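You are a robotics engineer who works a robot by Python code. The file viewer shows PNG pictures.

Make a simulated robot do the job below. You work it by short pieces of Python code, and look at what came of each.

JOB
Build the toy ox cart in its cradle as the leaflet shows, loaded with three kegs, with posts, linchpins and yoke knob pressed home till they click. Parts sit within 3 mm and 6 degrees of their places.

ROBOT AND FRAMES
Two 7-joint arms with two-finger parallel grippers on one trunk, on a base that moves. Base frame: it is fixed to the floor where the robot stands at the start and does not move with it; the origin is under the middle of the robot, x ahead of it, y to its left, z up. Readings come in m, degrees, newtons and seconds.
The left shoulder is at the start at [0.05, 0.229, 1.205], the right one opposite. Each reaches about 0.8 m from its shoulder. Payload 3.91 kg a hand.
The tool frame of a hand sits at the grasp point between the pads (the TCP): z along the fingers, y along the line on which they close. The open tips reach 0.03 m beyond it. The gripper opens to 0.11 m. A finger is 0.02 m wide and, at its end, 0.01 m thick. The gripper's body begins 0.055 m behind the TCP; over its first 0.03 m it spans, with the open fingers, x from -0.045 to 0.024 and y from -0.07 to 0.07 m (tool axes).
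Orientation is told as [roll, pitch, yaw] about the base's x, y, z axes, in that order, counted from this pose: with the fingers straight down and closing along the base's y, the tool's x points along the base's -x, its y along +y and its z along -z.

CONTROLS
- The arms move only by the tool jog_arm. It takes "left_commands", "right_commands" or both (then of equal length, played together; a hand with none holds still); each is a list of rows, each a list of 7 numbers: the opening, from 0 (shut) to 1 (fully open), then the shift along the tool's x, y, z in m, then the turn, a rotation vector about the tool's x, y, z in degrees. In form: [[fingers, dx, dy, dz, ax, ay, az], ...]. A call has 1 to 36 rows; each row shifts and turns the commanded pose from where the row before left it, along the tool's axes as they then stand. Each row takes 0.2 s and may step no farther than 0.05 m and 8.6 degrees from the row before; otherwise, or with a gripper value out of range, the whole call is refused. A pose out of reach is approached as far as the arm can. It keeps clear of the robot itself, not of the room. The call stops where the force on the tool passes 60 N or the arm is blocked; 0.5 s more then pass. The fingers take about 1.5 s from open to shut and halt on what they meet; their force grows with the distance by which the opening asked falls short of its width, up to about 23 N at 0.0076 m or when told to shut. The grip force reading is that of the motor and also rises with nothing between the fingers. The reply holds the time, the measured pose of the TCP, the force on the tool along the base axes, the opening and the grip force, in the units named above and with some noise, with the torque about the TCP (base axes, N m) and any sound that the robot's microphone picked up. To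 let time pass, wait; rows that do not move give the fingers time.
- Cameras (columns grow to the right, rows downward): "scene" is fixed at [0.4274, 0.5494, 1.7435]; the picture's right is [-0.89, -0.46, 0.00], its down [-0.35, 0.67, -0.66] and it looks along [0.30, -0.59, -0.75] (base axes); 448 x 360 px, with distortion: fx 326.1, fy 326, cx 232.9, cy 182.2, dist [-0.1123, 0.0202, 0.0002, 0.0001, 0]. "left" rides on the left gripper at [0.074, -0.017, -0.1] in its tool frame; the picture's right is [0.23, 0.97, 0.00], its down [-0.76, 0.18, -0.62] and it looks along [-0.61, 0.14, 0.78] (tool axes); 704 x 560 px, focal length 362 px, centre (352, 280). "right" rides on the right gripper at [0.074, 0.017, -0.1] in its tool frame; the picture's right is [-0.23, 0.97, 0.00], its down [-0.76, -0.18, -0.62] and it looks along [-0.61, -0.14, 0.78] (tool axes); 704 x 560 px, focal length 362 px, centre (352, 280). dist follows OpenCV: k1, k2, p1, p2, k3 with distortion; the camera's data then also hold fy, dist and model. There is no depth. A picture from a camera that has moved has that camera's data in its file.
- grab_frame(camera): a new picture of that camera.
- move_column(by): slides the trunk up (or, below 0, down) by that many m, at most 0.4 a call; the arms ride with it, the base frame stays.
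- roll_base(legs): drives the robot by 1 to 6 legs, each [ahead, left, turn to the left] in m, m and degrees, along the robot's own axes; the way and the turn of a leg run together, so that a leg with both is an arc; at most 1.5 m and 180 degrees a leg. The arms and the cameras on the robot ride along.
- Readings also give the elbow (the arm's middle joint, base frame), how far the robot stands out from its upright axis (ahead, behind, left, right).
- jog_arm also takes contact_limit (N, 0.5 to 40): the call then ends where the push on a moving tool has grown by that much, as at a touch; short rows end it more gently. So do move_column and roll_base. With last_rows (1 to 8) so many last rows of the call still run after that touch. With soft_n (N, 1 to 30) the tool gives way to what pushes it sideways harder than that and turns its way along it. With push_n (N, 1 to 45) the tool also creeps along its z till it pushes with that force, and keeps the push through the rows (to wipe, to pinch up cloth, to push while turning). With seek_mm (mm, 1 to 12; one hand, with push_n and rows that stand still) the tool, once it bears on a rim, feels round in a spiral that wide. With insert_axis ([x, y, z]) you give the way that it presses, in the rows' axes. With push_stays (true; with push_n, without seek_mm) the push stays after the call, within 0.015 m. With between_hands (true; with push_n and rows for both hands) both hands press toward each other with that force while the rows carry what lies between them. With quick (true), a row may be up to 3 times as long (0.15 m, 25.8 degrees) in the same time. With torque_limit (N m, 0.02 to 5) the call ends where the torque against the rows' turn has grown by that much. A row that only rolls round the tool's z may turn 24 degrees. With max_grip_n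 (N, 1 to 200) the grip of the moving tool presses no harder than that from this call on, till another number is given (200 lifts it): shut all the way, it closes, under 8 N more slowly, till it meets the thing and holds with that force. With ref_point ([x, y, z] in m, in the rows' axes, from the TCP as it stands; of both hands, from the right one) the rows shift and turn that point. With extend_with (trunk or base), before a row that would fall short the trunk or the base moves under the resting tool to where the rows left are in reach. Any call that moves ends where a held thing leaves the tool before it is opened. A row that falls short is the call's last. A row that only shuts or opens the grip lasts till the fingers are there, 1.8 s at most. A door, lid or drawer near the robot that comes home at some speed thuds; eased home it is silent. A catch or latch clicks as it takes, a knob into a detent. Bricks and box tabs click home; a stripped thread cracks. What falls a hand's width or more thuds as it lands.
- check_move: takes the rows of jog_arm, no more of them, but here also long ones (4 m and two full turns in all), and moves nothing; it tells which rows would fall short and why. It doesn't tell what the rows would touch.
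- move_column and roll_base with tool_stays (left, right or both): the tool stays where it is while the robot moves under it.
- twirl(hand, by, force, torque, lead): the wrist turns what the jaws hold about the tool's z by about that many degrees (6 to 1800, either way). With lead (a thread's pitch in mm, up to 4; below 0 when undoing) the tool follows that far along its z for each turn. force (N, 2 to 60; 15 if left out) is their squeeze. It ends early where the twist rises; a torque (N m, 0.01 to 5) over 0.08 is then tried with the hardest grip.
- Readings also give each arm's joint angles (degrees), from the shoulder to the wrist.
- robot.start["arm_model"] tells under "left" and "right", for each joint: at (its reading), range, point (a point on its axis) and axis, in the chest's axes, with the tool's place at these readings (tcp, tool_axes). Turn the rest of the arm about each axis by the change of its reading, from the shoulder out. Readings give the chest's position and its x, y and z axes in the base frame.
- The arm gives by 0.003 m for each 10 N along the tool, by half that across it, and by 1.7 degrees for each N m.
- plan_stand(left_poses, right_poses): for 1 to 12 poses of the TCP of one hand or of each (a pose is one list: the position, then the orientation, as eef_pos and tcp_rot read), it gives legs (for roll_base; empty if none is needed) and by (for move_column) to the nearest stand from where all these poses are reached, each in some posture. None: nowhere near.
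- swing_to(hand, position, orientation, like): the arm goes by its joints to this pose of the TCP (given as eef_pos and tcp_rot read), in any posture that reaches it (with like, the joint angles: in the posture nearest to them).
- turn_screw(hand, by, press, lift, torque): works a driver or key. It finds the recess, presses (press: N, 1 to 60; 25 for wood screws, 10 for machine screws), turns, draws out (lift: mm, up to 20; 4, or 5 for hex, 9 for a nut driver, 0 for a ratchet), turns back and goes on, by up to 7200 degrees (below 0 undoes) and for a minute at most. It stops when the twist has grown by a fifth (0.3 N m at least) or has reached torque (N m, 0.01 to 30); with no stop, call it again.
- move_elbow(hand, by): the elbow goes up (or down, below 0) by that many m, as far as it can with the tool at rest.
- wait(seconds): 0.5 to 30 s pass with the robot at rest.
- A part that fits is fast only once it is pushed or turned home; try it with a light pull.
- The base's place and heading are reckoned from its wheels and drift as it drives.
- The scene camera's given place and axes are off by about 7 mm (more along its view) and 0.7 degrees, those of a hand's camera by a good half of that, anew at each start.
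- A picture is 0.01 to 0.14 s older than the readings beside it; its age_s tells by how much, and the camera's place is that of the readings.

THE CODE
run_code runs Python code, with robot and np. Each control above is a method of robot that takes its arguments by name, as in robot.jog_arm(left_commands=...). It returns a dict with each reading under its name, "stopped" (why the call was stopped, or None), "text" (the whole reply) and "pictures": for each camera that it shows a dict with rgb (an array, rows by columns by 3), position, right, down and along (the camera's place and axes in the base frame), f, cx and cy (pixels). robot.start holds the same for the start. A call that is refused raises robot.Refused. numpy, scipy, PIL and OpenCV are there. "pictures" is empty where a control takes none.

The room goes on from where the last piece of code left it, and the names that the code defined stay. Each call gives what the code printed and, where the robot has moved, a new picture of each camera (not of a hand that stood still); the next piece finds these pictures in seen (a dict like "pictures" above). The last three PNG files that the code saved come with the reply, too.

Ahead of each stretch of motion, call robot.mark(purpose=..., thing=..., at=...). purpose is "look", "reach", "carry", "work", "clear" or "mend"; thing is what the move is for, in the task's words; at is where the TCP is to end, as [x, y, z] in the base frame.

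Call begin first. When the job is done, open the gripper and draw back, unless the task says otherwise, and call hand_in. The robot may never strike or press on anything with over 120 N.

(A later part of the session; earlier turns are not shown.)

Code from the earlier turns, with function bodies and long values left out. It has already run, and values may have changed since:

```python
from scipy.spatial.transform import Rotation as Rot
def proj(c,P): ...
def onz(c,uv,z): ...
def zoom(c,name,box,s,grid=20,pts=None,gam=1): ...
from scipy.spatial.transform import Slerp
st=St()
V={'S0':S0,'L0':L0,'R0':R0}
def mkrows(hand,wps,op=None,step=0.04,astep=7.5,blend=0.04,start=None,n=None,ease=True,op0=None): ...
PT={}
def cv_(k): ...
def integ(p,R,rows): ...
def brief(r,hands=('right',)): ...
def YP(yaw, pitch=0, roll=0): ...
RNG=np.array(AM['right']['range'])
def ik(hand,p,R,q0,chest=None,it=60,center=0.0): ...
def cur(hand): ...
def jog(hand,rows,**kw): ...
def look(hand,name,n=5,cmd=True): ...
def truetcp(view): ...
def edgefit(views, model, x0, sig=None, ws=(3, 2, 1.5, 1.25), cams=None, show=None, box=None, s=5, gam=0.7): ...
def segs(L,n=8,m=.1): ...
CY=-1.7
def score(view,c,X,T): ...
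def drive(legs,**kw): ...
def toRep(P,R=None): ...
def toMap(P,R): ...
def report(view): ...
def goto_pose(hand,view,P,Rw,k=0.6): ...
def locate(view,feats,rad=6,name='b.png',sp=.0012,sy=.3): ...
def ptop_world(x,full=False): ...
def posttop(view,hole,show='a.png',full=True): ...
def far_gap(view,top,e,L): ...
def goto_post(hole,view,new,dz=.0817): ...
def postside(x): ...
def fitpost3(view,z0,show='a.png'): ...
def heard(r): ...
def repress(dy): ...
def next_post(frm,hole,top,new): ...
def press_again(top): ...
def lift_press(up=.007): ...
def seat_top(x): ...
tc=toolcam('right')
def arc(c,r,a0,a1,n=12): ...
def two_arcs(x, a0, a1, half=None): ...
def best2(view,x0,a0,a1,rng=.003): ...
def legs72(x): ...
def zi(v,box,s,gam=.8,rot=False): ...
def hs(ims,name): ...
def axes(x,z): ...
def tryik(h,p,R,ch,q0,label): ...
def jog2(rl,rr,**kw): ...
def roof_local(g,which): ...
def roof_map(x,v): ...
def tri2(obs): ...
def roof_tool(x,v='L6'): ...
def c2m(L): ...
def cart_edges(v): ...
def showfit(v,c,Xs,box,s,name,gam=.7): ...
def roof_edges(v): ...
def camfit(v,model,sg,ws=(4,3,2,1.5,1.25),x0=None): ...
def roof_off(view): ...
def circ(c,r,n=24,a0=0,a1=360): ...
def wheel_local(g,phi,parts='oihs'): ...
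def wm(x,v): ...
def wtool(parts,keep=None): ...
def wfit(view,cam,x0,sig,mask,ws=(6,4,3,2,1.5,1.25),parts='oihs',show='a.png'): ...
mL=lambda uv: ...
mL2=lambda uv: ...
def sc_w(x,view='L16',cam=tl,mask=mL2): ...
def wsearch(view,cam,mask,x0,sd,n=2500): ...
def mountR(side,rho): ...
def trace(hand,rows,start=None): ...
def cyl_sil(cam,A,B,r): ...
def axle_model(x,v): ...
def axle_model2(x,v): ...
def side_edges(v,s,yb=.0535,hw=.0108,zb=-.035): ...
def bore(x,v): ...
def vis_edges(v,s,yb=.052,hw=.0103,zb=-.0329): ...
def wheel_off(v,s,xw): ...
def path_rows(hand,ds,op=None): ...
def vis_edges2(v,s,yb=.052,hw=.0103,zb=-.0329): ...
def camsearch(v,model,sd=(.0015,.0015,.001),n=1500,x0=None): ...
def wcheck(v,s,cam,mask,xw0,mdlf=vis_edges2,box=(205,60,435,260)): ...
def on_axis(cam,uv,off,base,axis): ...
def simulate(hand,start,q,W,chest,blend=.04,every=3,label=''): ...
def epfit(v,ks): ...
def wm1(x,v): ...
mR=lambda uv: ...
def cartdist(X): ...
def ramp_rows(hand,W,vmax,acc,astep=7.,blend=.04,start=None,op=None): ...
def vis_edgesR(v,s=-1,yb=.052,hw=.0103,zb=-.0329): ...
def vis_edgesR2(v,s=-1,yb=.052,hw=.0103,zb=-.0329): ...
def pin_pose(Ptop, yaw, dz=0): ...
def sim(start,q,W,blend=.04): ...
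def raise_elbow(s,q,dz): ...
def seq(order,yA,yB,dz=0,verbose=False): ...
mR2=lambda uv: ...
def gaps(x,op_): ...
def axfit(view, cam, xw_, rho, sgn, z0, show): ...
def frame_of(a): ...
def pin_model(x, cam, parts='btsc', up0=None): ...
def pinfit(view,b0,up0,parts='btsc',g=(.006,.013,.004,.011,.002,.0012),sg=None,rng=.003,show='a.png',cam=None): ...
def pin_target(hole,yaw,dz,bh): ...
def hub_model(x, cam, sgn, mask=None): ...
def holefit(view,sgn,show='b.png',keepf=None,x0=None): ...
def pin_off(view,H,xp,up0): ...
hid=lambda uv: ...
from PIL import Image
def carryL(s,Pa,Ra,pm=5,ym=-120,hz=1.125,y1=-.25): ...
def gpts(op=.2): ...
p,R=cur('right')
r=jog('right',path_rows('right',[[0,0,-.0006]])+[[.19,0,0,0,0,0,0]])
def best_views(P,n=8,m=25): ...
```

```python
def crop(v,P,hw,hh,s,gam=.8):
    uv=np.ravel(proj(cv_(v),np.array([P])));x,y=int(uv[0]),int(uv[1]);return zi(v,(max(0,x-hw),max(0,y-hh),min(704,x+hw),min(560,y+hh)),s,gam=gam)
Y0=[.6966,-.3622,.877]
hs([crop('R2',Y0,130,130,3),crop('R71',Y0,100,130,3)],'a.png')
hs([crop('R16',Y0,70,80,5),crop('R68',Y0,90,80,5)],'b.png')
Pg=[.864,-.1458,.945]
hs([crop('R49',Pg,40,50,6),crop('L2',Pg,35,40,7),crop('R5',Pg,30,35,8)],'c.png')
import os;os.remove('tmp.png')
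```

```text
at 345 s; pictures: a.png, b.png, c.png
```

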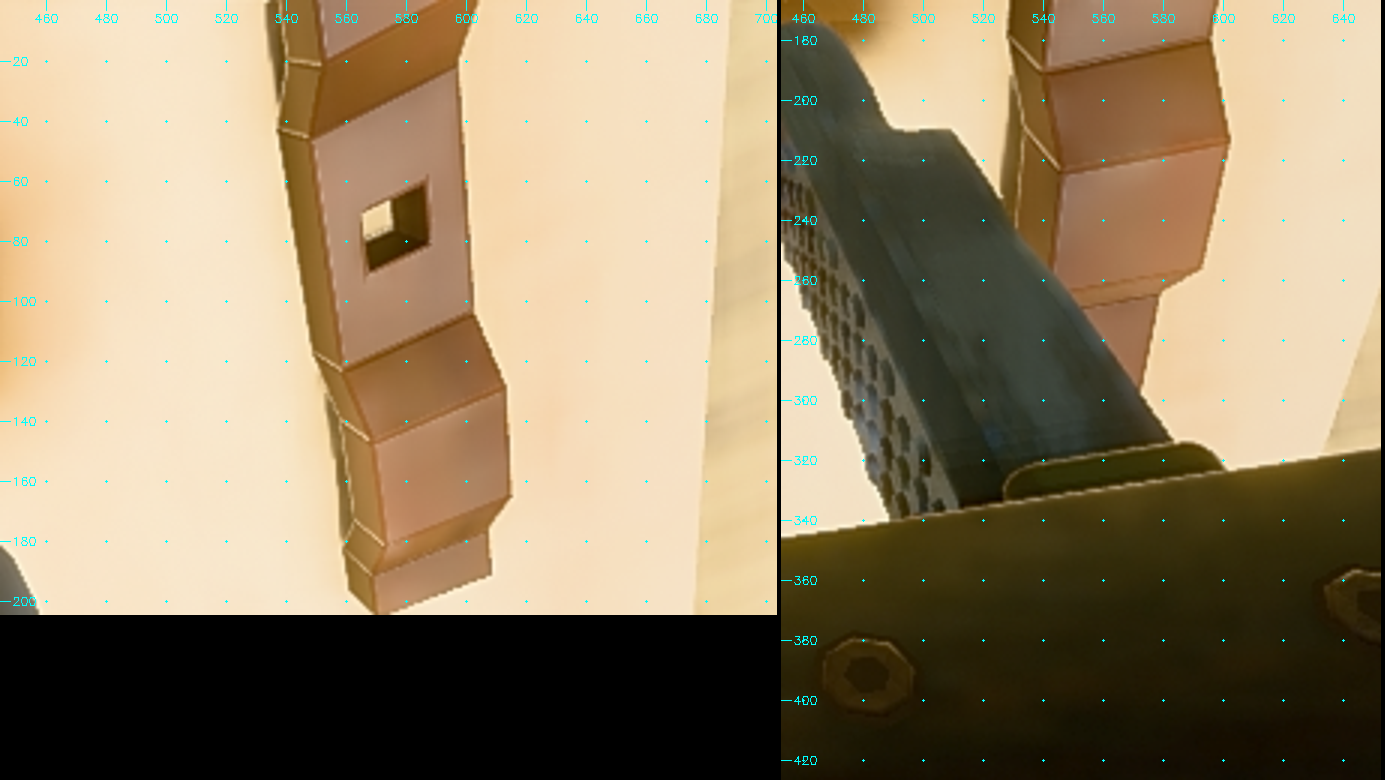

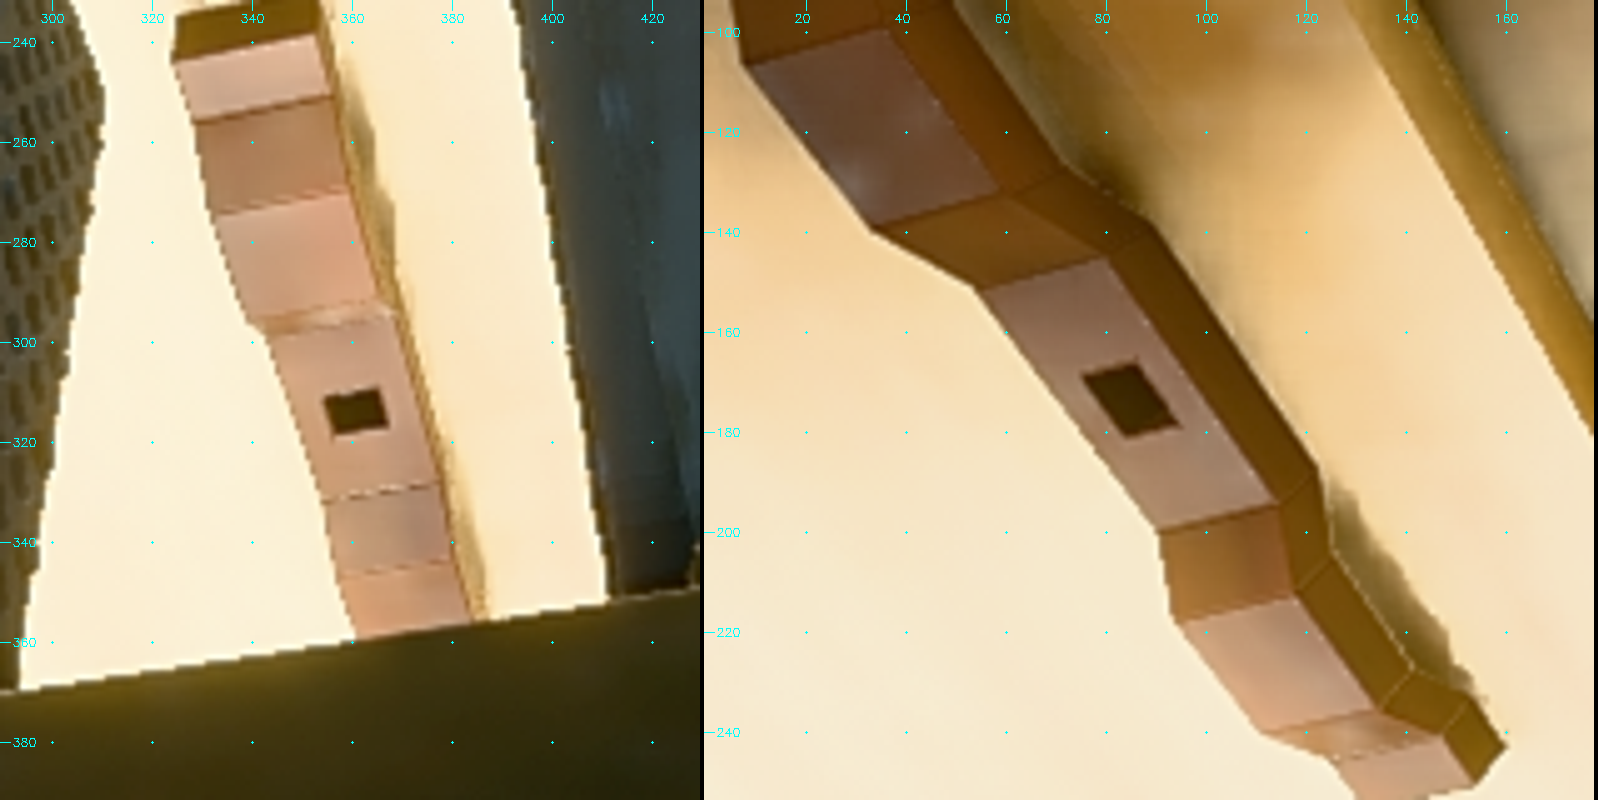

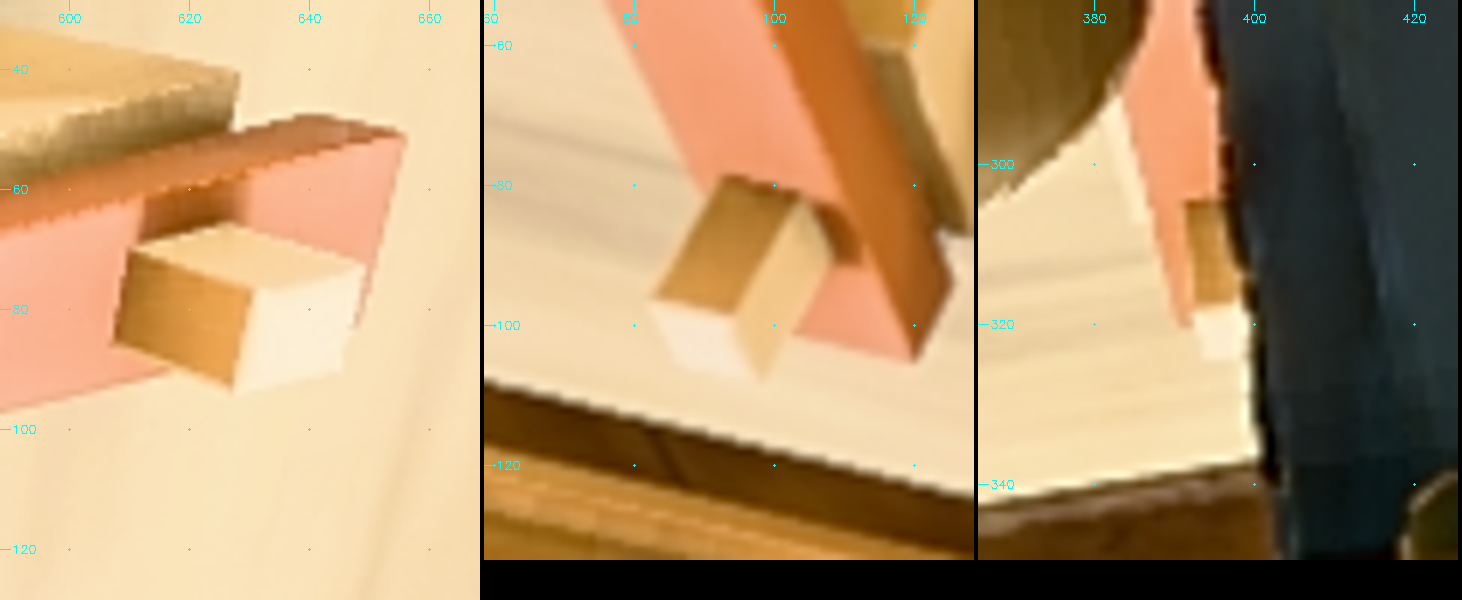

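```python
Kn=[.687,-.545,.873]
hs([crop('R111',Kn,60,70,4),crop('R8',Kn,45,50,5.5),crop('R3',Kn,40,45,6)],'a.png')
for t in best_views([.88,.15,1.0],12,60): print(t)
os.remove('tmp.png')
```

```text
(0.211, 'L4', array([208.,  96.]), array([ 0.73, -0.23, -0.65]))
(0.29, 'L3', array([221., 198.]), array([ 0.87, -0.17, -0.47]))
(0.311, 'L2', array([467., 247.]), array([ 0.77,  0.41, -0.49]))
(0.96, 'S0', array([154., 205.]), array([ 0.47, -0.42, -0.78]))
at 345 s; pictures: a.png
```

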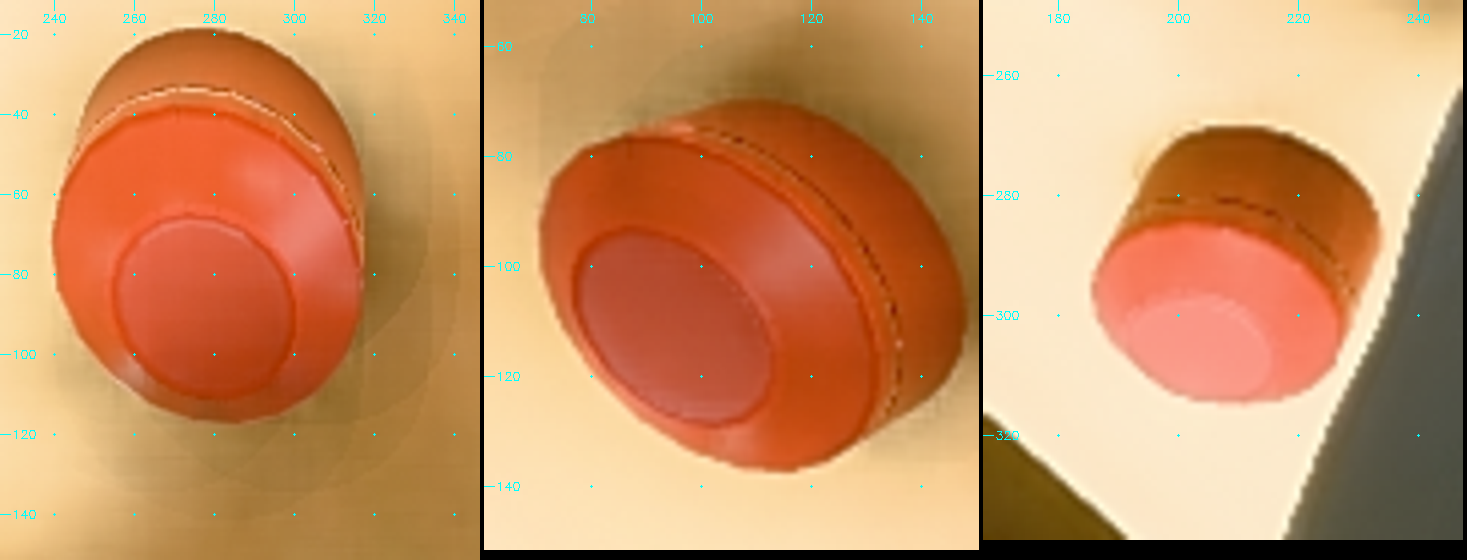

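```python
Image.fromarray(V['L3']['rgb']).resize((1408,1120),Image.BICUBIC).save('a.png')
Image.fromarray(V['L4']['rgb']).resize((1408,1120),Image.BICUBIC).save('b.png')
```

```text
at 345 s; pictures: a.png, b.png
```

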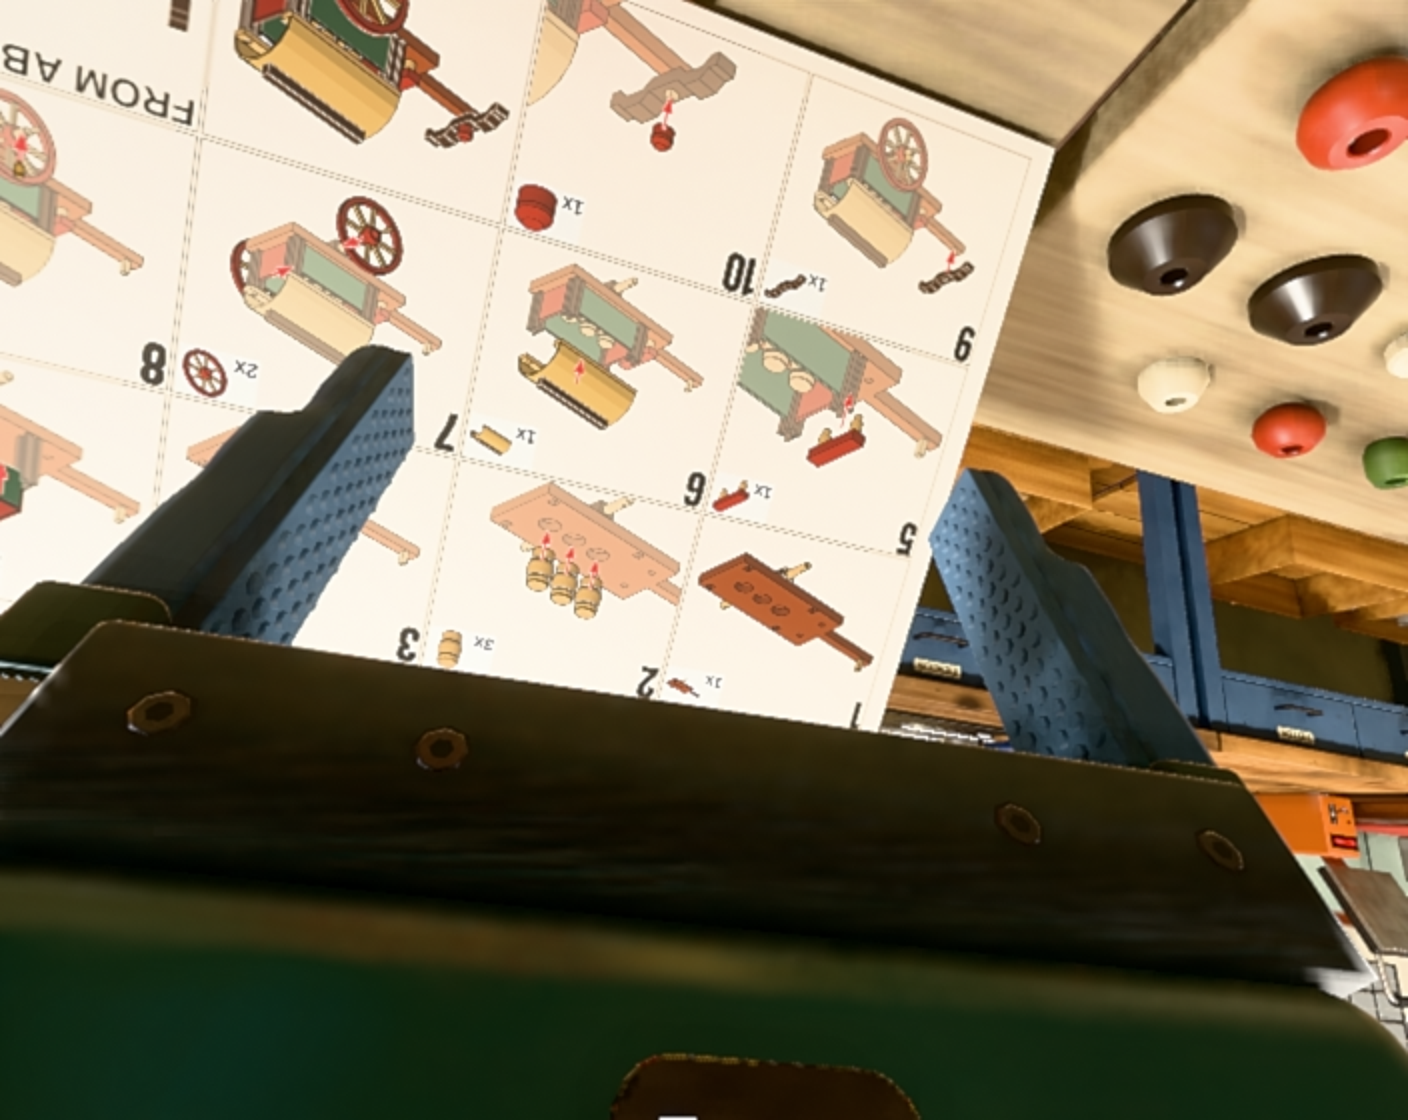

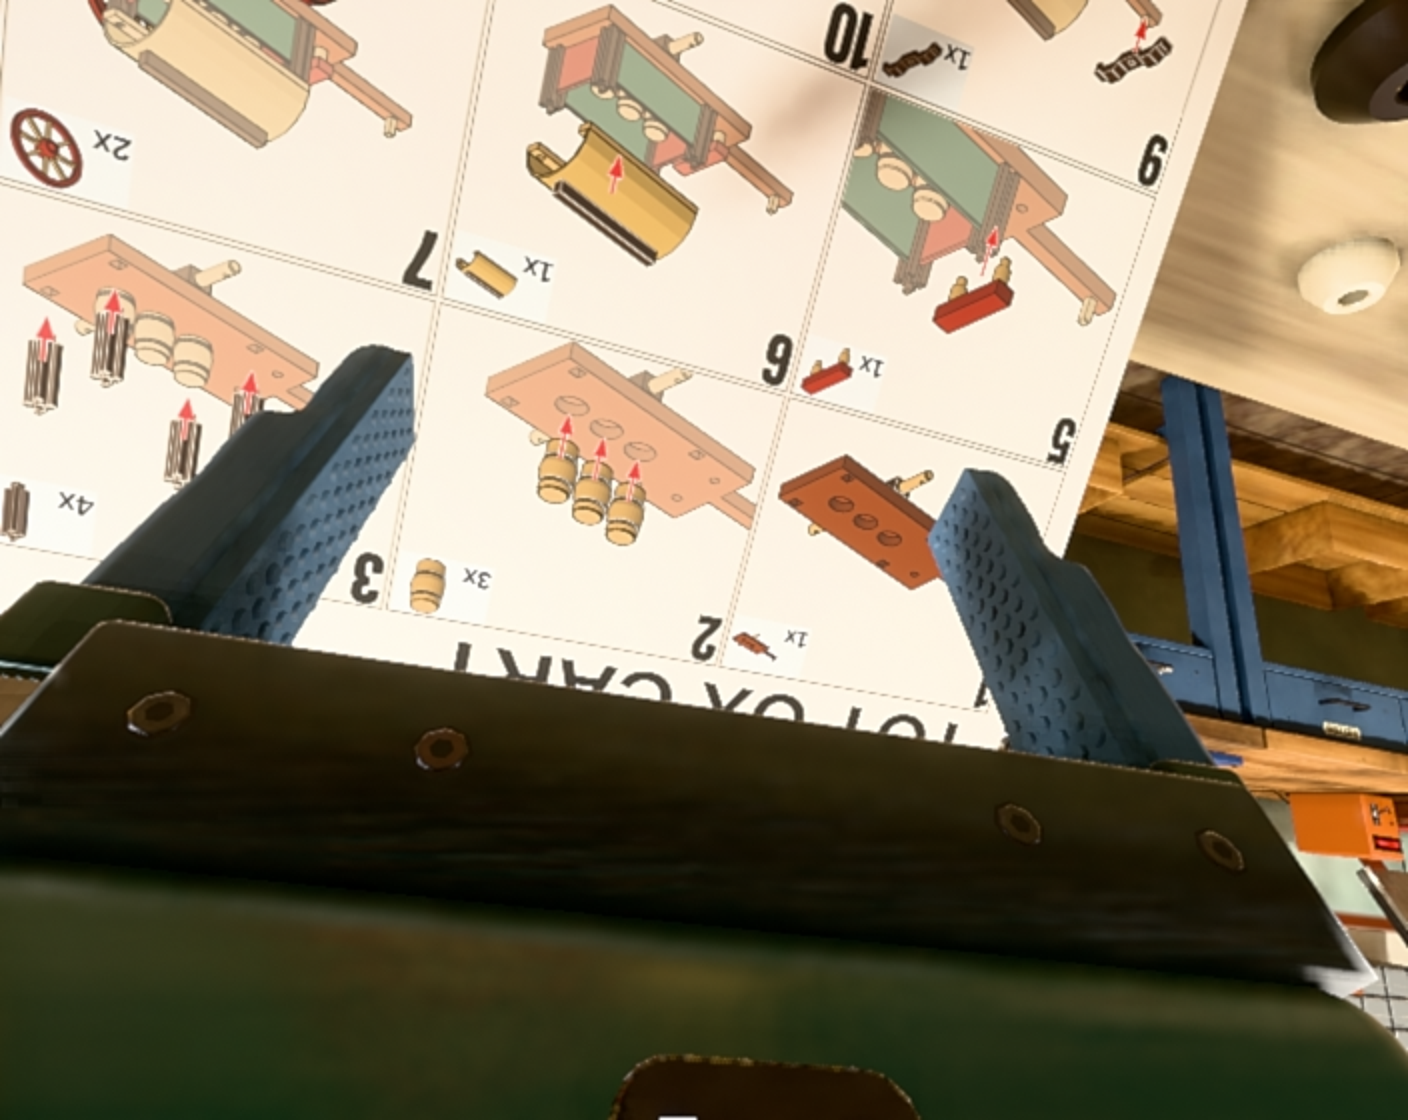

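```python
hs([zi('L3',(200,0,390,130),6.5,gam=1.3,rot=True)],'a.png')
# yoke model: local x along it, y across, z up from the underside of the middle
def yoke_edges(g):
    w,t,a1,a2,a3,a4,L,h,hh=g
    xs=[-L,-a4,-a3,-a2,-a1,a1,a2,a3,a4,L];zs=[0,0,h,h,0,0,h,h,0,0]
    E={}
    for sy in (-1,1):
        for i in range(9):
            E['t',sy,i]=np.array([[xs[i],sy*w,zs[i]+t],[xs[i+1],sy*w,zs[i+1]+t]])
            E['b',sy,i]=np.array([[xs[i],sy*w,zs[i]],[xs[i+1],sy*w,zs[i+1]]])
    for i in range(10): E['c',0,i]=np.array([[xs[i],-w,zs[i]+t],[xs[i],w,zs[i]+t]])
    for i,sx in ((0,-1),(9,1)): E['e',0,i]=np.array([[xs[i],-w,0],[xs[i],w,0]])
    for k,(a,b) in enumerate((([-1,-1],[1,-1]),([1,-1],[1,1]),([1,1],[-1,1]),([-1,1],[-1,-1]))): E['h',0,k]=np.array([[a[0]*hh,a[1]*hh,t],[b[0]*hh,b[1]*hh,t]])
    return E
for v,pts in {'R2':[(549.5,45),(597,19),(558.5,123),(602,104),(569,147),(613,128),(573,181),(614.5,165),(569,192),(607,176),(572,204.5),(608,191),(564.5,69),(587,58),(588,81),(567,92)]}.items():
    for p_ in pts: print(p_,onz(cv_(v),p_,.8754).round(4),onz(cv_(v),p_,.882).round(4))
print(tri2([('R2',(549.5,45)),('R68',(88.5+1.7,199.5))]))
print(tri2([('R2',(558.5,123)),('R68',(53.5,151))]),tri2([('R2',(558.5,123)),('R68',(90.5,199.5))]))
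print(tri2([('R2',(569,147)),('R68',(95,218))]),tri2([('R2',(573,181)),('R68',(112,240))]))
os.remove('tmp.png')
```

```text
(549.5, 45) [ 0.6794 -0.3699  0.8754] [ 0.6773 -0.3722  0.882 ]
(597, 19) [ 0.6793 -0.3506  0.8754] [ 0.6772 -0.3536  0.882 ]
(558.5, 123) [ 0.7155 -0.3716  0.8754] [ 0.7122 -0.3739  0.882 ]
(602, 104) [ 0.7163 -0.3519  0.8754] [ 0.713  -0.3548  0.882 ]
(569, 147) [ 0.7304 -0.3688  0.8754] [ 0.7266 -0.3712  0.882 ]
(613, 128) [ 0.731  -0.3481  0.8754] [ 0.7271 -0.3512  0.882 ]
(573, 181) [ 0.751  -0.3695  0.8754] [ 0.7465 -0.3719  0.882 ]
(614.5, 165) [ 0.752  -0.3488  0.8754] [ 0.7474 -0.3519  0.882 ]
(569, 192) [ 0.7568 -0.3724  0.8754] [ 0.7521 -0.3746  0.882 ]
(607, 176) [ 0.7568 -0.3529  0.8754] [ 0.752  -0.3558  0.882 ]
(572, 204.5) [ 0.7658 -0.372   0.8754] [ 0.7607 -0.3743  0.882 ]
(608, 191) [ 0.7666 -0.3532  0.8754] [ 0.7615 -0.3561  0.882 ]
(564.5, 69) [ 0.6922 -0.3655  0.8754] [ 0.6897 -0.368   0.882 ]
(587, 58) [ 0.6925 -0.356   0.8754] [ 0.69   -0.3588  0.882 ]
(588, 81) [ 0.7025 -0.3566  0.8754] [ 0.6997 -0.3594  0.882 ]
(567, 92) [ 0.7028 -0.3659  0.8754] [ 0.6999 -0.3684  0.882 ]
(array([ 0.6957, -0.3694,  0.8773]), [array([ 9.1, 37. ]), array([-11.5, -23.3])])
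(array([ 0.6913, -0.3734,  0.8878]), [array([ -0.4, -41.3]), array([ 5.8, 27.1])]) (array([ 0.7129, -0.3728,  0.8788]), [array([-0.2, -1.7]), array([0.3, 1.1])])
(array([ 0.7235, -0.3728,  0.8865]), [array([-0.1, -0.9]), array([0.1, 0.6])]) (array([ 0.7426, -0.3735,  0.8866]), [array([-0.2, -1.1]), array([0.1, 0.8])])
at 345 s; pictures: a.png
```

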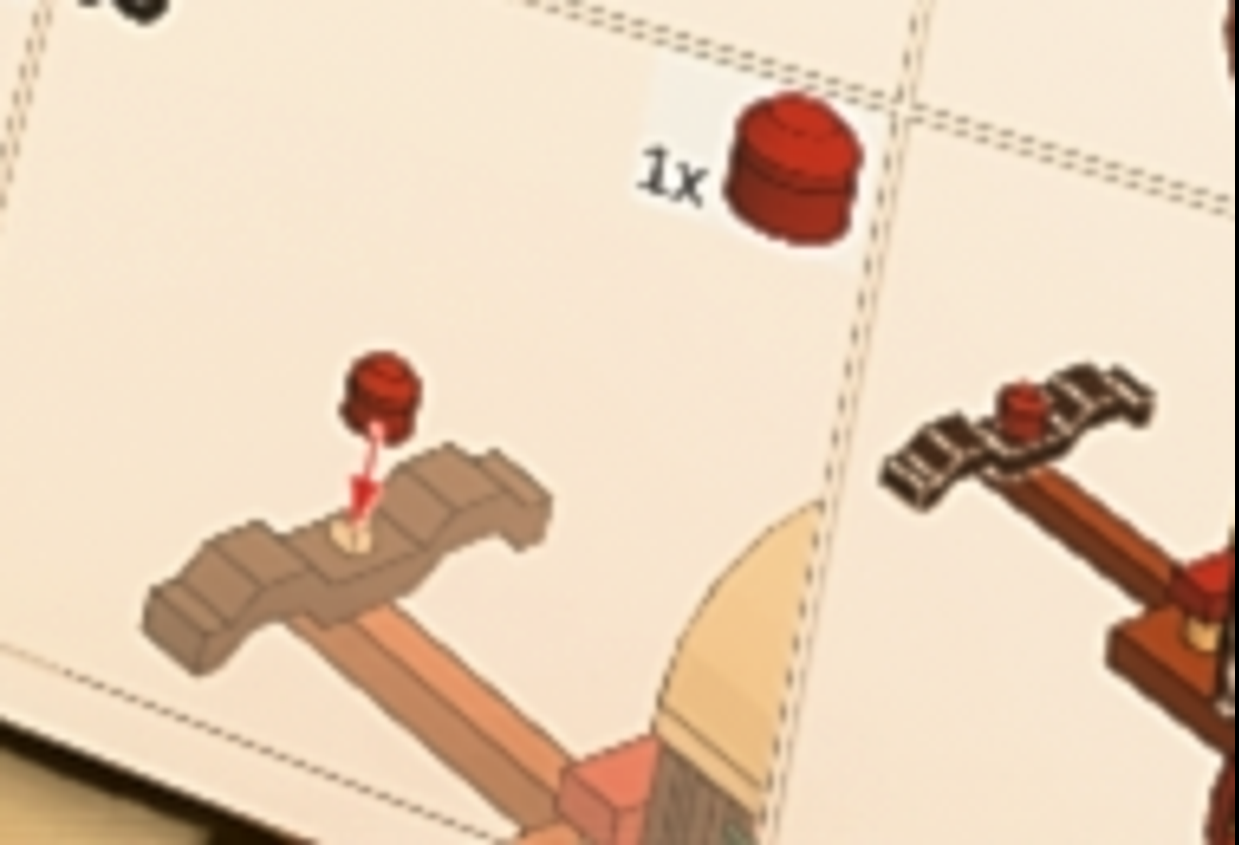

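```python
def yoke_model(pos,Ry,g,cam,keys=None,n=4,keepf=None):
    E=yoke_edges(g);o=(np.array(cam['position'])-pos)@Ry;L=[]
    for k,e in E.items():
        if keys and not keys(k): continue
        if k[0]=='b' and (k[1]*o[1]<g[0]+.02 or k[2] not in (0,4,8)): continue
        if k[0]=='e' and (o[0]*np.sign(e[0,0])<g[6]+.01): continue
        L.append(segs([e@Ry.T+pos],n if np.linalg.norm(e[1]-e[0])<.03 else 2*n,.18))
    return np.vstack([a for a,b in L]),np.vstack([b for a,b in L])
def handmask(uv,op):  # drop points behind the gripper plate
    return (uv[:,1]<400-uv[:,0]*.135)&(uv[:,0]>3)&(uv[:,1]>3)&(uv[:,0]<700)
gy0=np.array([.0095,.012,.018,.028,.047,.057,.066,.008,.0046]);vs=['R2','R3','R68','R16','R30']
x0=np.r_[.6958,-.3632,.8664,np.radians(-2),gy0,np.zeros(2*len(vs))];cams={v:cv_(v) for v in vs}
def ym(x,v):
    i=vs.index(v);return yoke_model(x[:3]+np.r_[x[13+2*i:15+2*i],0],Rot.from_rotvec([0,0,x[3]]).as_matrix(),x[4:13],cams[v])
KM={v:handmask(proj(cams[v],ym(x0,v)[0]),1) for v in vs}
f=lambda x,v:[a[KM[v]] for a in ym(x,v)]
for v in vs:
    i=vs.index(v);b=max((score(v,cams[v],*f(x0+np.eye(len(x0))[13+2*i]*a+np.eye(len(x0))[14+2*i]*b_,v)),a,b_) for a in np.arange(-.003,.0031,.0005) for b_ in np.arange(-.003,.0031,.0005));x0[13+2*i:15+2*i]=b[1:];print(v,b)
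xy,sd=edgefit(vs,f,x0,[.002,.002,.0004,.03]+[.002]*9+[.001]*(2*len(vs)),ws=(3,2,1.5,1.25,1),cams=cams,show='a.png')
print((xy*1e3).round(2),np.degrees(xy[3]));print((sd*1e3).round(2))
```

```text
R2 (np.float64(5.9460551530070775), np.float64(0.001), np.float64(0.001))
R3 (np.float64(5.5368767092494515), np.float64(0.001), np.float64(0.001))
R68 (np.float64(6.967268855157076), np.float64(-0.001), np.float64(0.0))
R16 (np.float64(7.45952629076538), np.float64(-0.0005), np.float64(0.001))
R30 (np.float64(6.471906140181254), np.float64(0.0015000000000000005), np.float64(0.001))
[ 695.87 -363.1   866.39  -30.44    9.8    12.09   17.5    28.46   47.31   58.28   67.54    7.91    4.42    0.63    0.95    0.64    0.93   -0.89    0.09
    0.57    1.06    1.06    1.01] -1.7439116558813508
[0.45 0.44 0.32 0.84 0.04 0.14 0.1  0.12 0.18 0.19 0.16 0.1  0.04 0.45 0.46 0.45 0.47 0.45 0.5  0.5  0.45 0.54 0.44]
at 345 s; pictures: a.png
```

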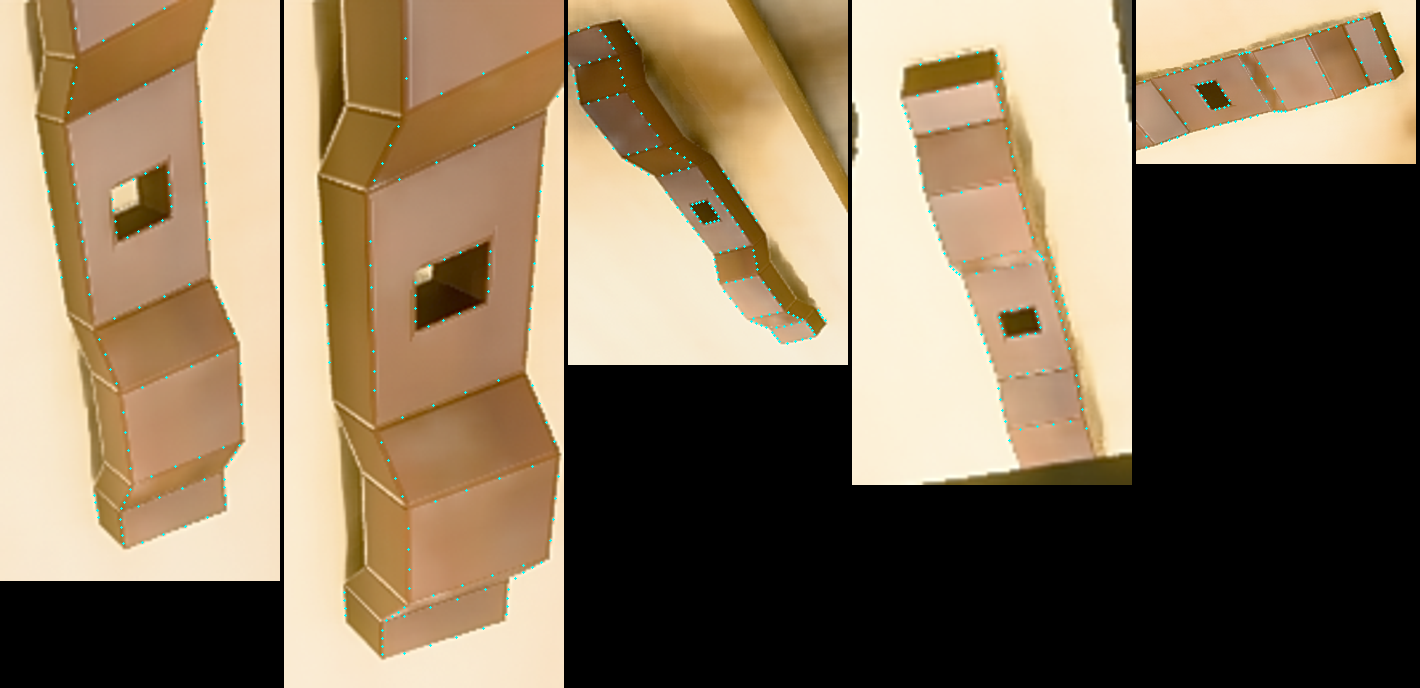

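```python
gy=xy[4:13].copy();YK=xy[:3]+np.r_[xy[13:].reshape(-1,2).mean(0),0];YKa=xy[3]
def peg_model(pos,Rp,g,cam,pole=True,n=4,z0=0.):
    # pos: centre of the peg's foot on the pole top; g: half size, height, pole half width, pole end beyond the peg, pole thickness
    a,h,pw,pe,pt=g;o=(np.array(cam['position'])-pos)@Rp;C=np.array([[-1,-1],[1,-1],[1,1],[-1,1]])*a;N=np.array([[0,-1],[1,0],[0,1],[-1,0]]);vis=[(o[:2]@N[i])>a+.004 for i in range(4)];L=[]
    for i in range(4):
        L.append([np.r_[C[i],h],np.r_[C[(i+1)%4],h]])
        if vis[i] and z0 is not None: L.append([np.r_[C[i],z0],np.r_[C[(i+1)%4],z0]])
        if vis[i] or vis[i-1]: L.append([np.r_[C[i],z0 or 0],np.r_[C[i],h]])
    if pole:
        for sy in (-1,1):
            L.append([[-.04,sy*pw,0],[-.018,sy*pw,0]])
            if sy*o[1]>pw+.01: L.append([[-.015,sy*pw,0],[pe,sy*pw,0]]);L.append([[-.03,sy*pw,-pt],[pe,sy*pw,-pt]]);L.append([[pe,sy*pw,0],[pe,sy*pw,-pt]]);L.append([[pe,sy*pw,0],[pe,0,0]])
    return segs([np.array(l,float)@Rp.T+pos for l in L],n,.15)
vs=['R49','L2','R85','R84','R45'];cams={v:cv_(v) for v in vs}
x0=np.r_[.864,-.146,.933,np.radians(CY),.004,.02,.008,.012,.012,np.zeros(2*len(vs))]
f=lambda x,v:peg_model(x[:3]+np.r_[x[9+2*vs.index(v):11+2*vs.index(v)],0],Rot.from_rotvec([0,0,x[3]]).as_matrix(),x[4:9],cams[v])
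for v in vs:
    i=vs.index(v);b=max((score(v,cams[v],*f(x0+np.eye(len(x0))[9+2*i]*a+np.eye(len(x0))[10+2*i]*b_,v)),a,b_) for a in np.arange(-.004,.0041,.0005) for b_ in np.arange(-.004,.0041,.0005));x0[9+2*i:11+2*i]=b[1:];print(v,b)
xg,sd=edgefit(vs,f,x0,[.002,.002,.002,.01]+[.002]*5+[.001]*(2*len(vs)),ws=(3,2,1.5,1.25,1),cams=cams,show='a.png')
print((xg*1e3).round(2),np.degrees(xg[3]));print((sd*1e3).round(2))
hs([crop('L2',[.83,-.145,.9],110,110,3.5),crop('R85',[.83,-.145,.9],90,90,4)],'b.png');os.remove('tmp.png')
```

```text
R49 (np.float64(5.594870844832702), np.float64(0.0005000000000000004), np.float64(-0.0005))
L2 (np.float64(5.48357353340314), np.float64(0.0005000000000000004), np.float64(0.0))
R85 (np.float64(6.706190865079392), np.float64(0.001), np.float64(-0.0005))
R84 (np.float64(6.118436478010233), np.float64(0.0), np.float64(-0.003))
R45 (np.float64(5.420562041483609), np.float64(0.0005000000000000004), np.float64(-0.0005))
[ 863.94 -145.91  933.29  -28.61    3.94   18.91    7.78   17.42   12.95    0.42   -0.43    0.17   -0.11    1.12   -0.57    0.36   -2.97    0.41   -0.39] -1.6390394351016737
[0.79 0.48 0.9  2.87 0.06 0.23 0.08 0.18 0.62 0.48 0.46 0.53 0.66 0.54 0.47 0.49 0.69 0.48 0.45]
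at 345 s; pictures: a.png, b.png
```

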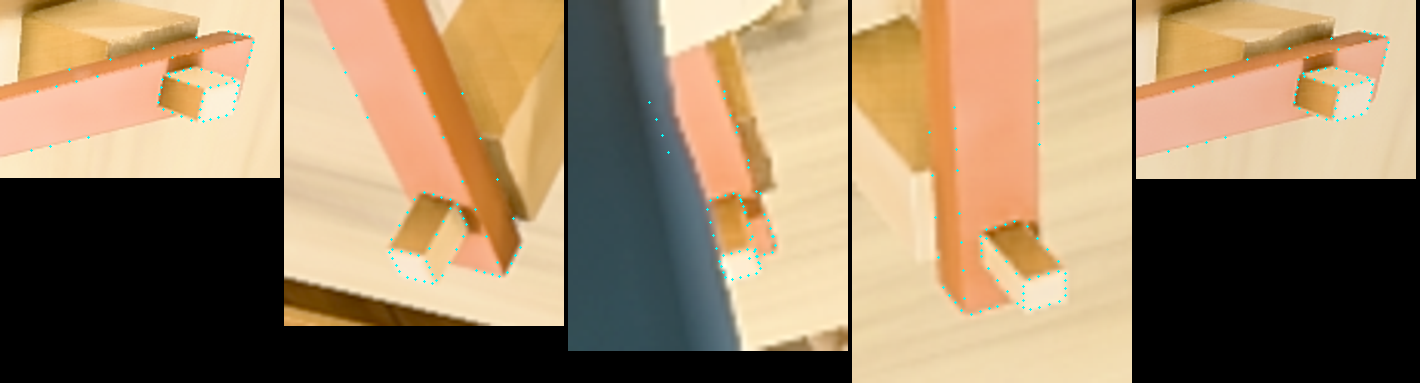

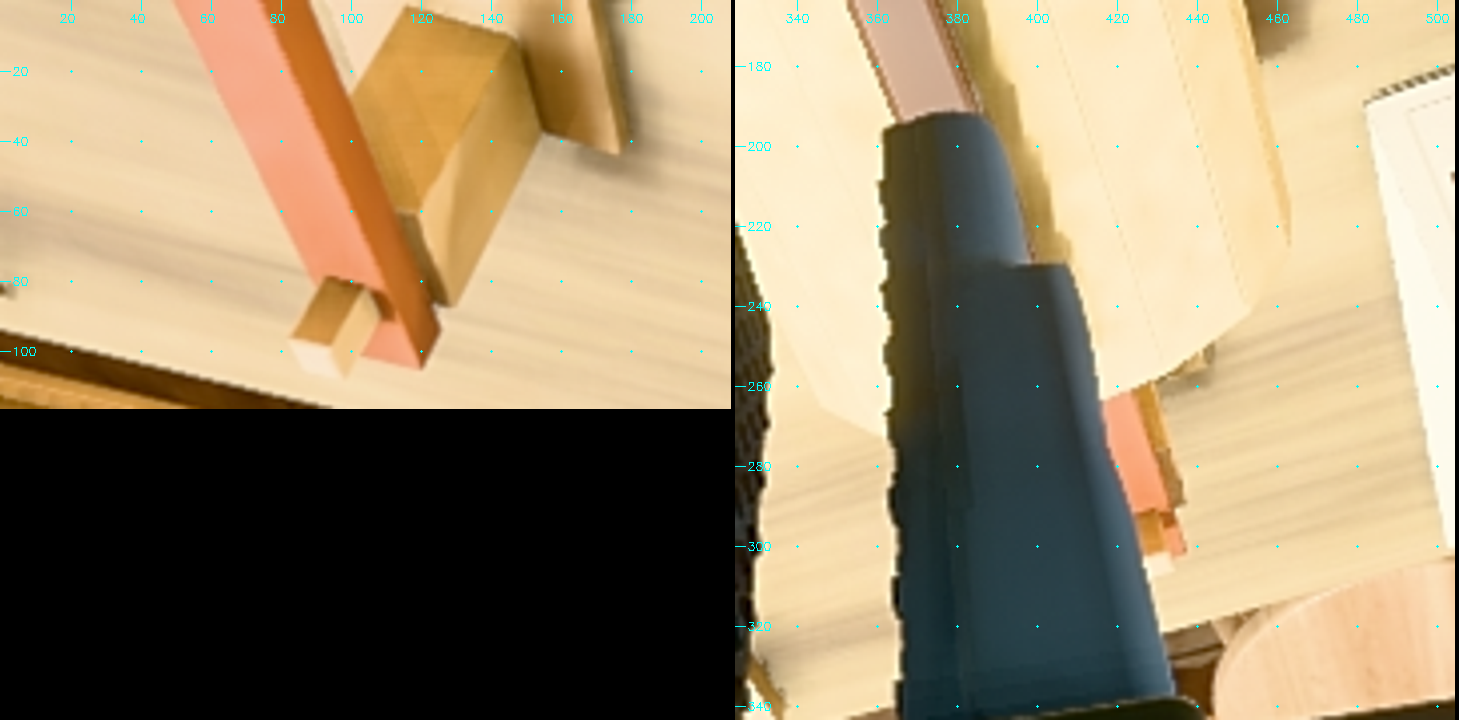

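```python
PG=np.array([.8644,-.1463,.9333]);gp=xg[4:9].copy();TY=18
def yoke_pose(base,ang,dz=0,yaw0=-180):
    Rw=YP(yaw0+ang,TY);zt=.0015+.0096*np.sin(np.radians(TY))   # tip centre over the underside
    c=np.array(base)+[0,0,.008];k=(.008-zt)/np.cos(np.radians(TY));return c-Rw@[0,0,.0302-k]+[0,0,dz],Rw
s0=cur('right');q0=ik('right',*s0,st.last['right_joint angles'])[0]
Py,Ry=toRep(*yoke_pose(YK,np.degrees(YKa),.016));print(Py,Ry.round(3))
G3=gpts(.3)
pre=path_rows('right',[[0,.002,.007]]);s1=integ(*s0,pre);half=Slerp([0,1],Rot.from_matrix([s0[1],Ry]))
for hz,xm in ((1.12,.67),(1.12,.69)):
    W=[(s1[0]+[0,.012,.04],s0[1]),([.655,-.035,hz],half(.1).as_matrix()),([xm,-.25,hz],half(.7).as_matrix()),(Py+[0,0,.06],Ry),(Py,Ry)]
    rows=pre+mkrows('right',W,start=s1,op=lambda u:float(np.interp(u,[1,3],[.19,.3])),blend=.045);tr=trace('right',rows);q=q0;em=0;mg=999
    for p_,R_x in tr:
        q,e,pts=ik('right',p_,R_x,q);em=max(em,e);mg=min(mg,(q-RNG[:,0]).min(),(RNG[:,1]-q).min())
    print(len(rows),q.round(0),'e %.4f mg %.1f'%(em,mg),pts[3].round(2),[int(1e3*cartdist(p_+gpts(r_[0])@R_x.T)) for (p_,R_x),r_ in zip(tr,rows)])
    print(robot.check_move(right_commands=rows)['text'])
    Pp,Rp=toRep(*yoke_pose(PG,CY,.03,-90))
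    W=[(Py+[0,0,.05],Ry),([.82,-.24,1.01],Slerp([0,1],Rot.from_matrix([Ry,Rp]))(.7).as_matrix()),(Pp+[0,0,.02],Rp),(Pp,Rp)]
    s2,q2,em,cl,mg,n,el=sim((Py,Ry),q,W);print('   to peg',Pp.round(3),q2.round(0),'e %.3f cl %.3f mg %.0f n %d'%(em,cl,mg,n),el.round(2))
```

```text
[ 0.6893 -0.3602  0.9156] [[ 0.951 -0.029  0.309]
 [-0.028 -1.    -0.009]
 [ 0.309  0.    -0.951]]
20 [  95.   85. -117.  125. -117.   59.   49.] e 0.0000 mg 11.6 [ 0.41 -0.53  1.2 ] [3, 9, 24, 39, 33, 25, 23, 20, 20, 20, 20, 20, 31, 54, 55, 58, 79, 96, 72, 64]
every row is in reach
   to peg [ 0.865 -0.152  0.996] [  94.   36. -102.   77.  -70.   70.  -51.] e 0.000 cl 0.156 mg 17 n 15 [ 0.63 -0.39  1.22]
20 [  95.   85. -117.  125. -117.   59.   49.] e 0.0000 mg 13.7 [ 0.41 -0.53  1.2 ] [3, 9, 24, 39, 33, 25, 23, 20, 20, 20, 20, 20, 30, 54, 55, 58, 79, 96, 72, 64]
every row is in reach
   to peg [ 0.865 -0.152  0.996] [  94.   36. -101.   77.  -71.   70.  -51.] e 0.000 cl 0.156 mg 17 n 15 [ 0.63 -0.39  1.22]
at 345 s; pictures: scene
```

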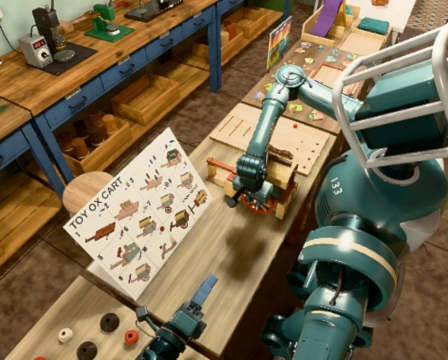

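```python
hz,xm=1.123,.69
W=[(s1[0]+[0,.013,.04],s0[1]),([.655,-.03,hz],half(.08).as_matrix()),([xm,-.255,hz],half(.7).as_matrix()),(Py+[0,0,.06],Ry),(Py,Ry)]
rows=pre+mkrows('right',W,start=s1,step=.036,op=lambda u:float(np.interp(u,[1,3],[.19,.3])),blend=.045)
ck=robot.check_move(right_commands=rows)['text'];print(len(rows),ck)
if 'every row is in reach' in ck:
    robot.mark(purpose='reach',thing='yoke',at=list(map(float,Py)))
    r=jog('right',rows);brief(r)
    v='R130';look('right',v)
    cam=cv_(v);keys=lambda k:k[0] in 'h' or (k[0] in 'tc' and k[2]>=4) or k[0]=='e'
    X,T=yoke_model(YK,Rot.from_rotvec([0,0,YKa]).as_matrix(),gy,cam,keys);zoom(V[v],'a.png',(220,0,480,360),2.6,20,pts=proj(cam,X),gam=.8)
```

```text
21 every row is in reach
t=349.4 stopped=None err=[-0.   0.7 -0.5] [ 0.4 -0.2  0.1]
 right p=[0.691, -0.3609, 0.9148] rot=[-0.5, 18.2, 178.3] F=[0.3, -0.5, -0.3] T=[0.0, 0.01, -0.02] w=0.0326 g=0.1 q=[88.6, 86.1, -110.9, 125.1, -117.3, 58.9, 48.8]
 | right joints allow a turn about the tool's z of: [120.0, -220.0] chest [0.3132, 0.0031, 1.2]
at 349 s; pictures: scene, right, a.png
```

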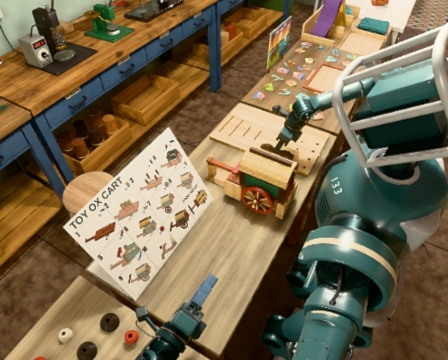

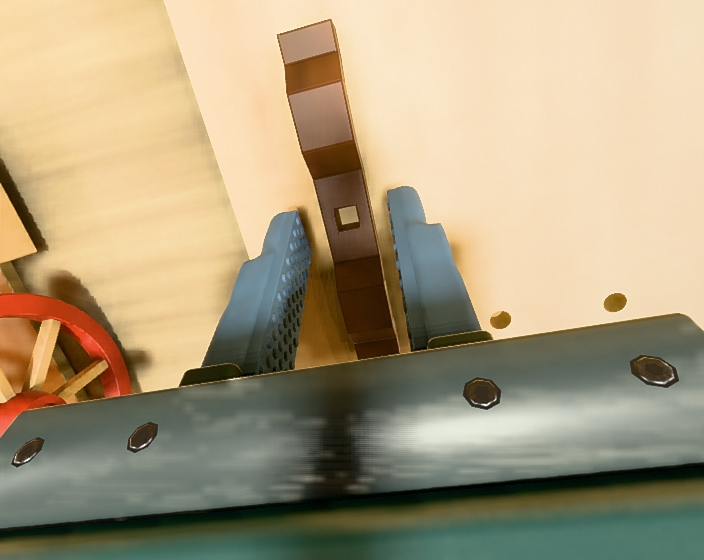

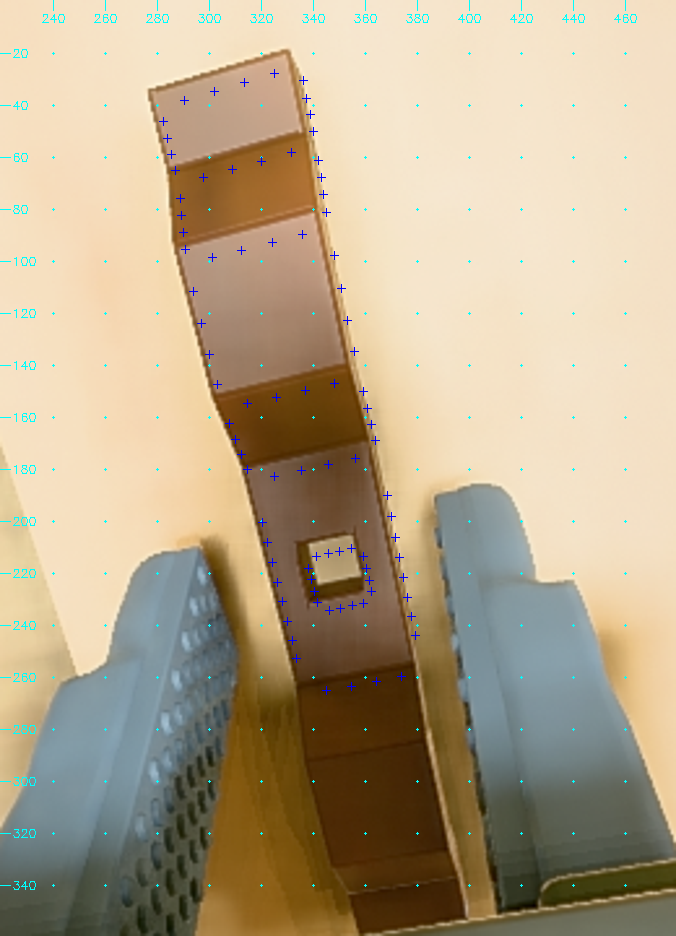

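```python
def yokefit(v,b0,R0y,rng=.004,keys=None,sg=None,show='a.png',g=None):
    keys=keys or (lambda k:k[0]=='h' or (k[0]=='t' and k[2]>=4) or (k[0]=='c' and k[2]>=3));g=gy if g is None else g
    f=lambda x,v=0:yoke_model(b0+R0y@x[:3],R0y@Rot.from_rotvec(x[3:6]).as_matrix(),x[6:],tc,keys)
    x0=np.r_[np.zeros(6),g]
    if rng:
        b=max((score(v,tc,*f(x0+np.r_[a,b_,np.zeros(13)])),a,b_) for a in np.arange(-rng,rng+1e-6,.0003) for b_ in np.arange(-rng,rng+1e-6,.0003));x0[:2]=b[1:]
    x,sd=edgefit([v],f,x0,sg or [.002,.002,.0007,.003,.003,.02]+[.0002]*9,ws=(2,1.5,1.25),cams={v:tc},show=show,gam=.8)
    print(v,'yoke',(x[:3]*1e3).round(2),'rot',np.degrees(x[3:6]).round(2),'g',(x[6:]*1e3).round(2));return b0+R0y@x[:3],R0y@Rot.from_rotvec(x[3:6]).as_matrix(),x[6:]
v='R130';p0,R0_=truetcp(v);Ryk=Rot.from_rotvec([0,0,YKa]).as_matrix()
by,Ry_t,g_=yokefit(v,(YK-p0)@R0_,R0_.T@Ryk)
Pd,Rd=yoke_pose(YK,np.degrees(YKa));bdy=(YK-Pd)@Rd;print(by*1e3,bdy*1e3,'dd',(by-bdy)*1e3,'world',p0+R0_@by,'rot',np.degrees(Rot.from_matrix(Ry_t@(Rd.T@Ryk).T).as_rotvec()))
```

```text
R130 yoke [2.14 1.   0.34] rot [-0.01 -0.02 -0.08] g [ 9.93 12.11 17.46 28.51 47.24 58.29 67.6   7.9   4.52]
[-5.8552 -0.5775 49.0385] [-2.4721 -0.     34.0932] dd [-3.3831 -0.5775 14.9453] world [ 0.6984 -0.3613  0.8667] rot [-0.5067 -0.1959  0.0389]
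at 349 s; pictures: a.png
```

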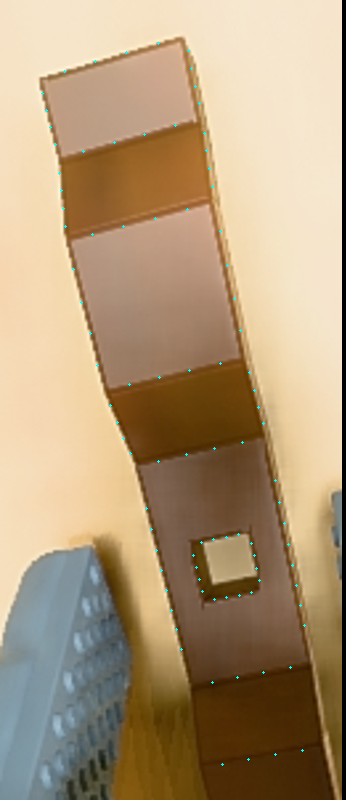

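```python
dd=by-bdy;p,R=cur('right');dd=dd+R.T@[0,0,.0002]
robot.mark(purpose='reach',thing='yoke',at=list(map(float,p+R@dd)))
rows=[[o,*map(float,dd*w),0,0,0] for w,o in ((.45,.27),(.35,.25),(.2,.25))]
r=jog('right',rows);brief(r)
v='R131';look('right',v);by1,Ry1,g_=yokefit(v,bdy,Ry_t,rng=.002);print('dd',(by1-bdy)*1e3)
```

```text
t=350.3 stopped=None err=[-1.2  0.8  0.2] [ 0.5 -0.3  0.1]
 right p=[0.6905, -0.3594, 0.9001] rot=[-0.5, 18.2, 178.3] F=[-0.6, -0.4, -0.1] T=[0.03, -0.02, -0.02] w=0.0275 g=0.0 q=[86.7, 84.8, -111.8, 123.9, -119.4, 56.7, 50.2]
 | right joints allow a turn about the tool's z of: [120.0, -220.0] chest [0.3132, 0.0031, 1.2]
R131 yoke [ 0.59 -0.19 -0.39] rot [0.   0.   0.05] g [ 9.9  12.05 17.49 28.51 47.2  58.23 67.56  7.88  4.51]
dd [0.4402 0.1991 0.5541]
at 350 s; pictures: scene, right, a.png
```

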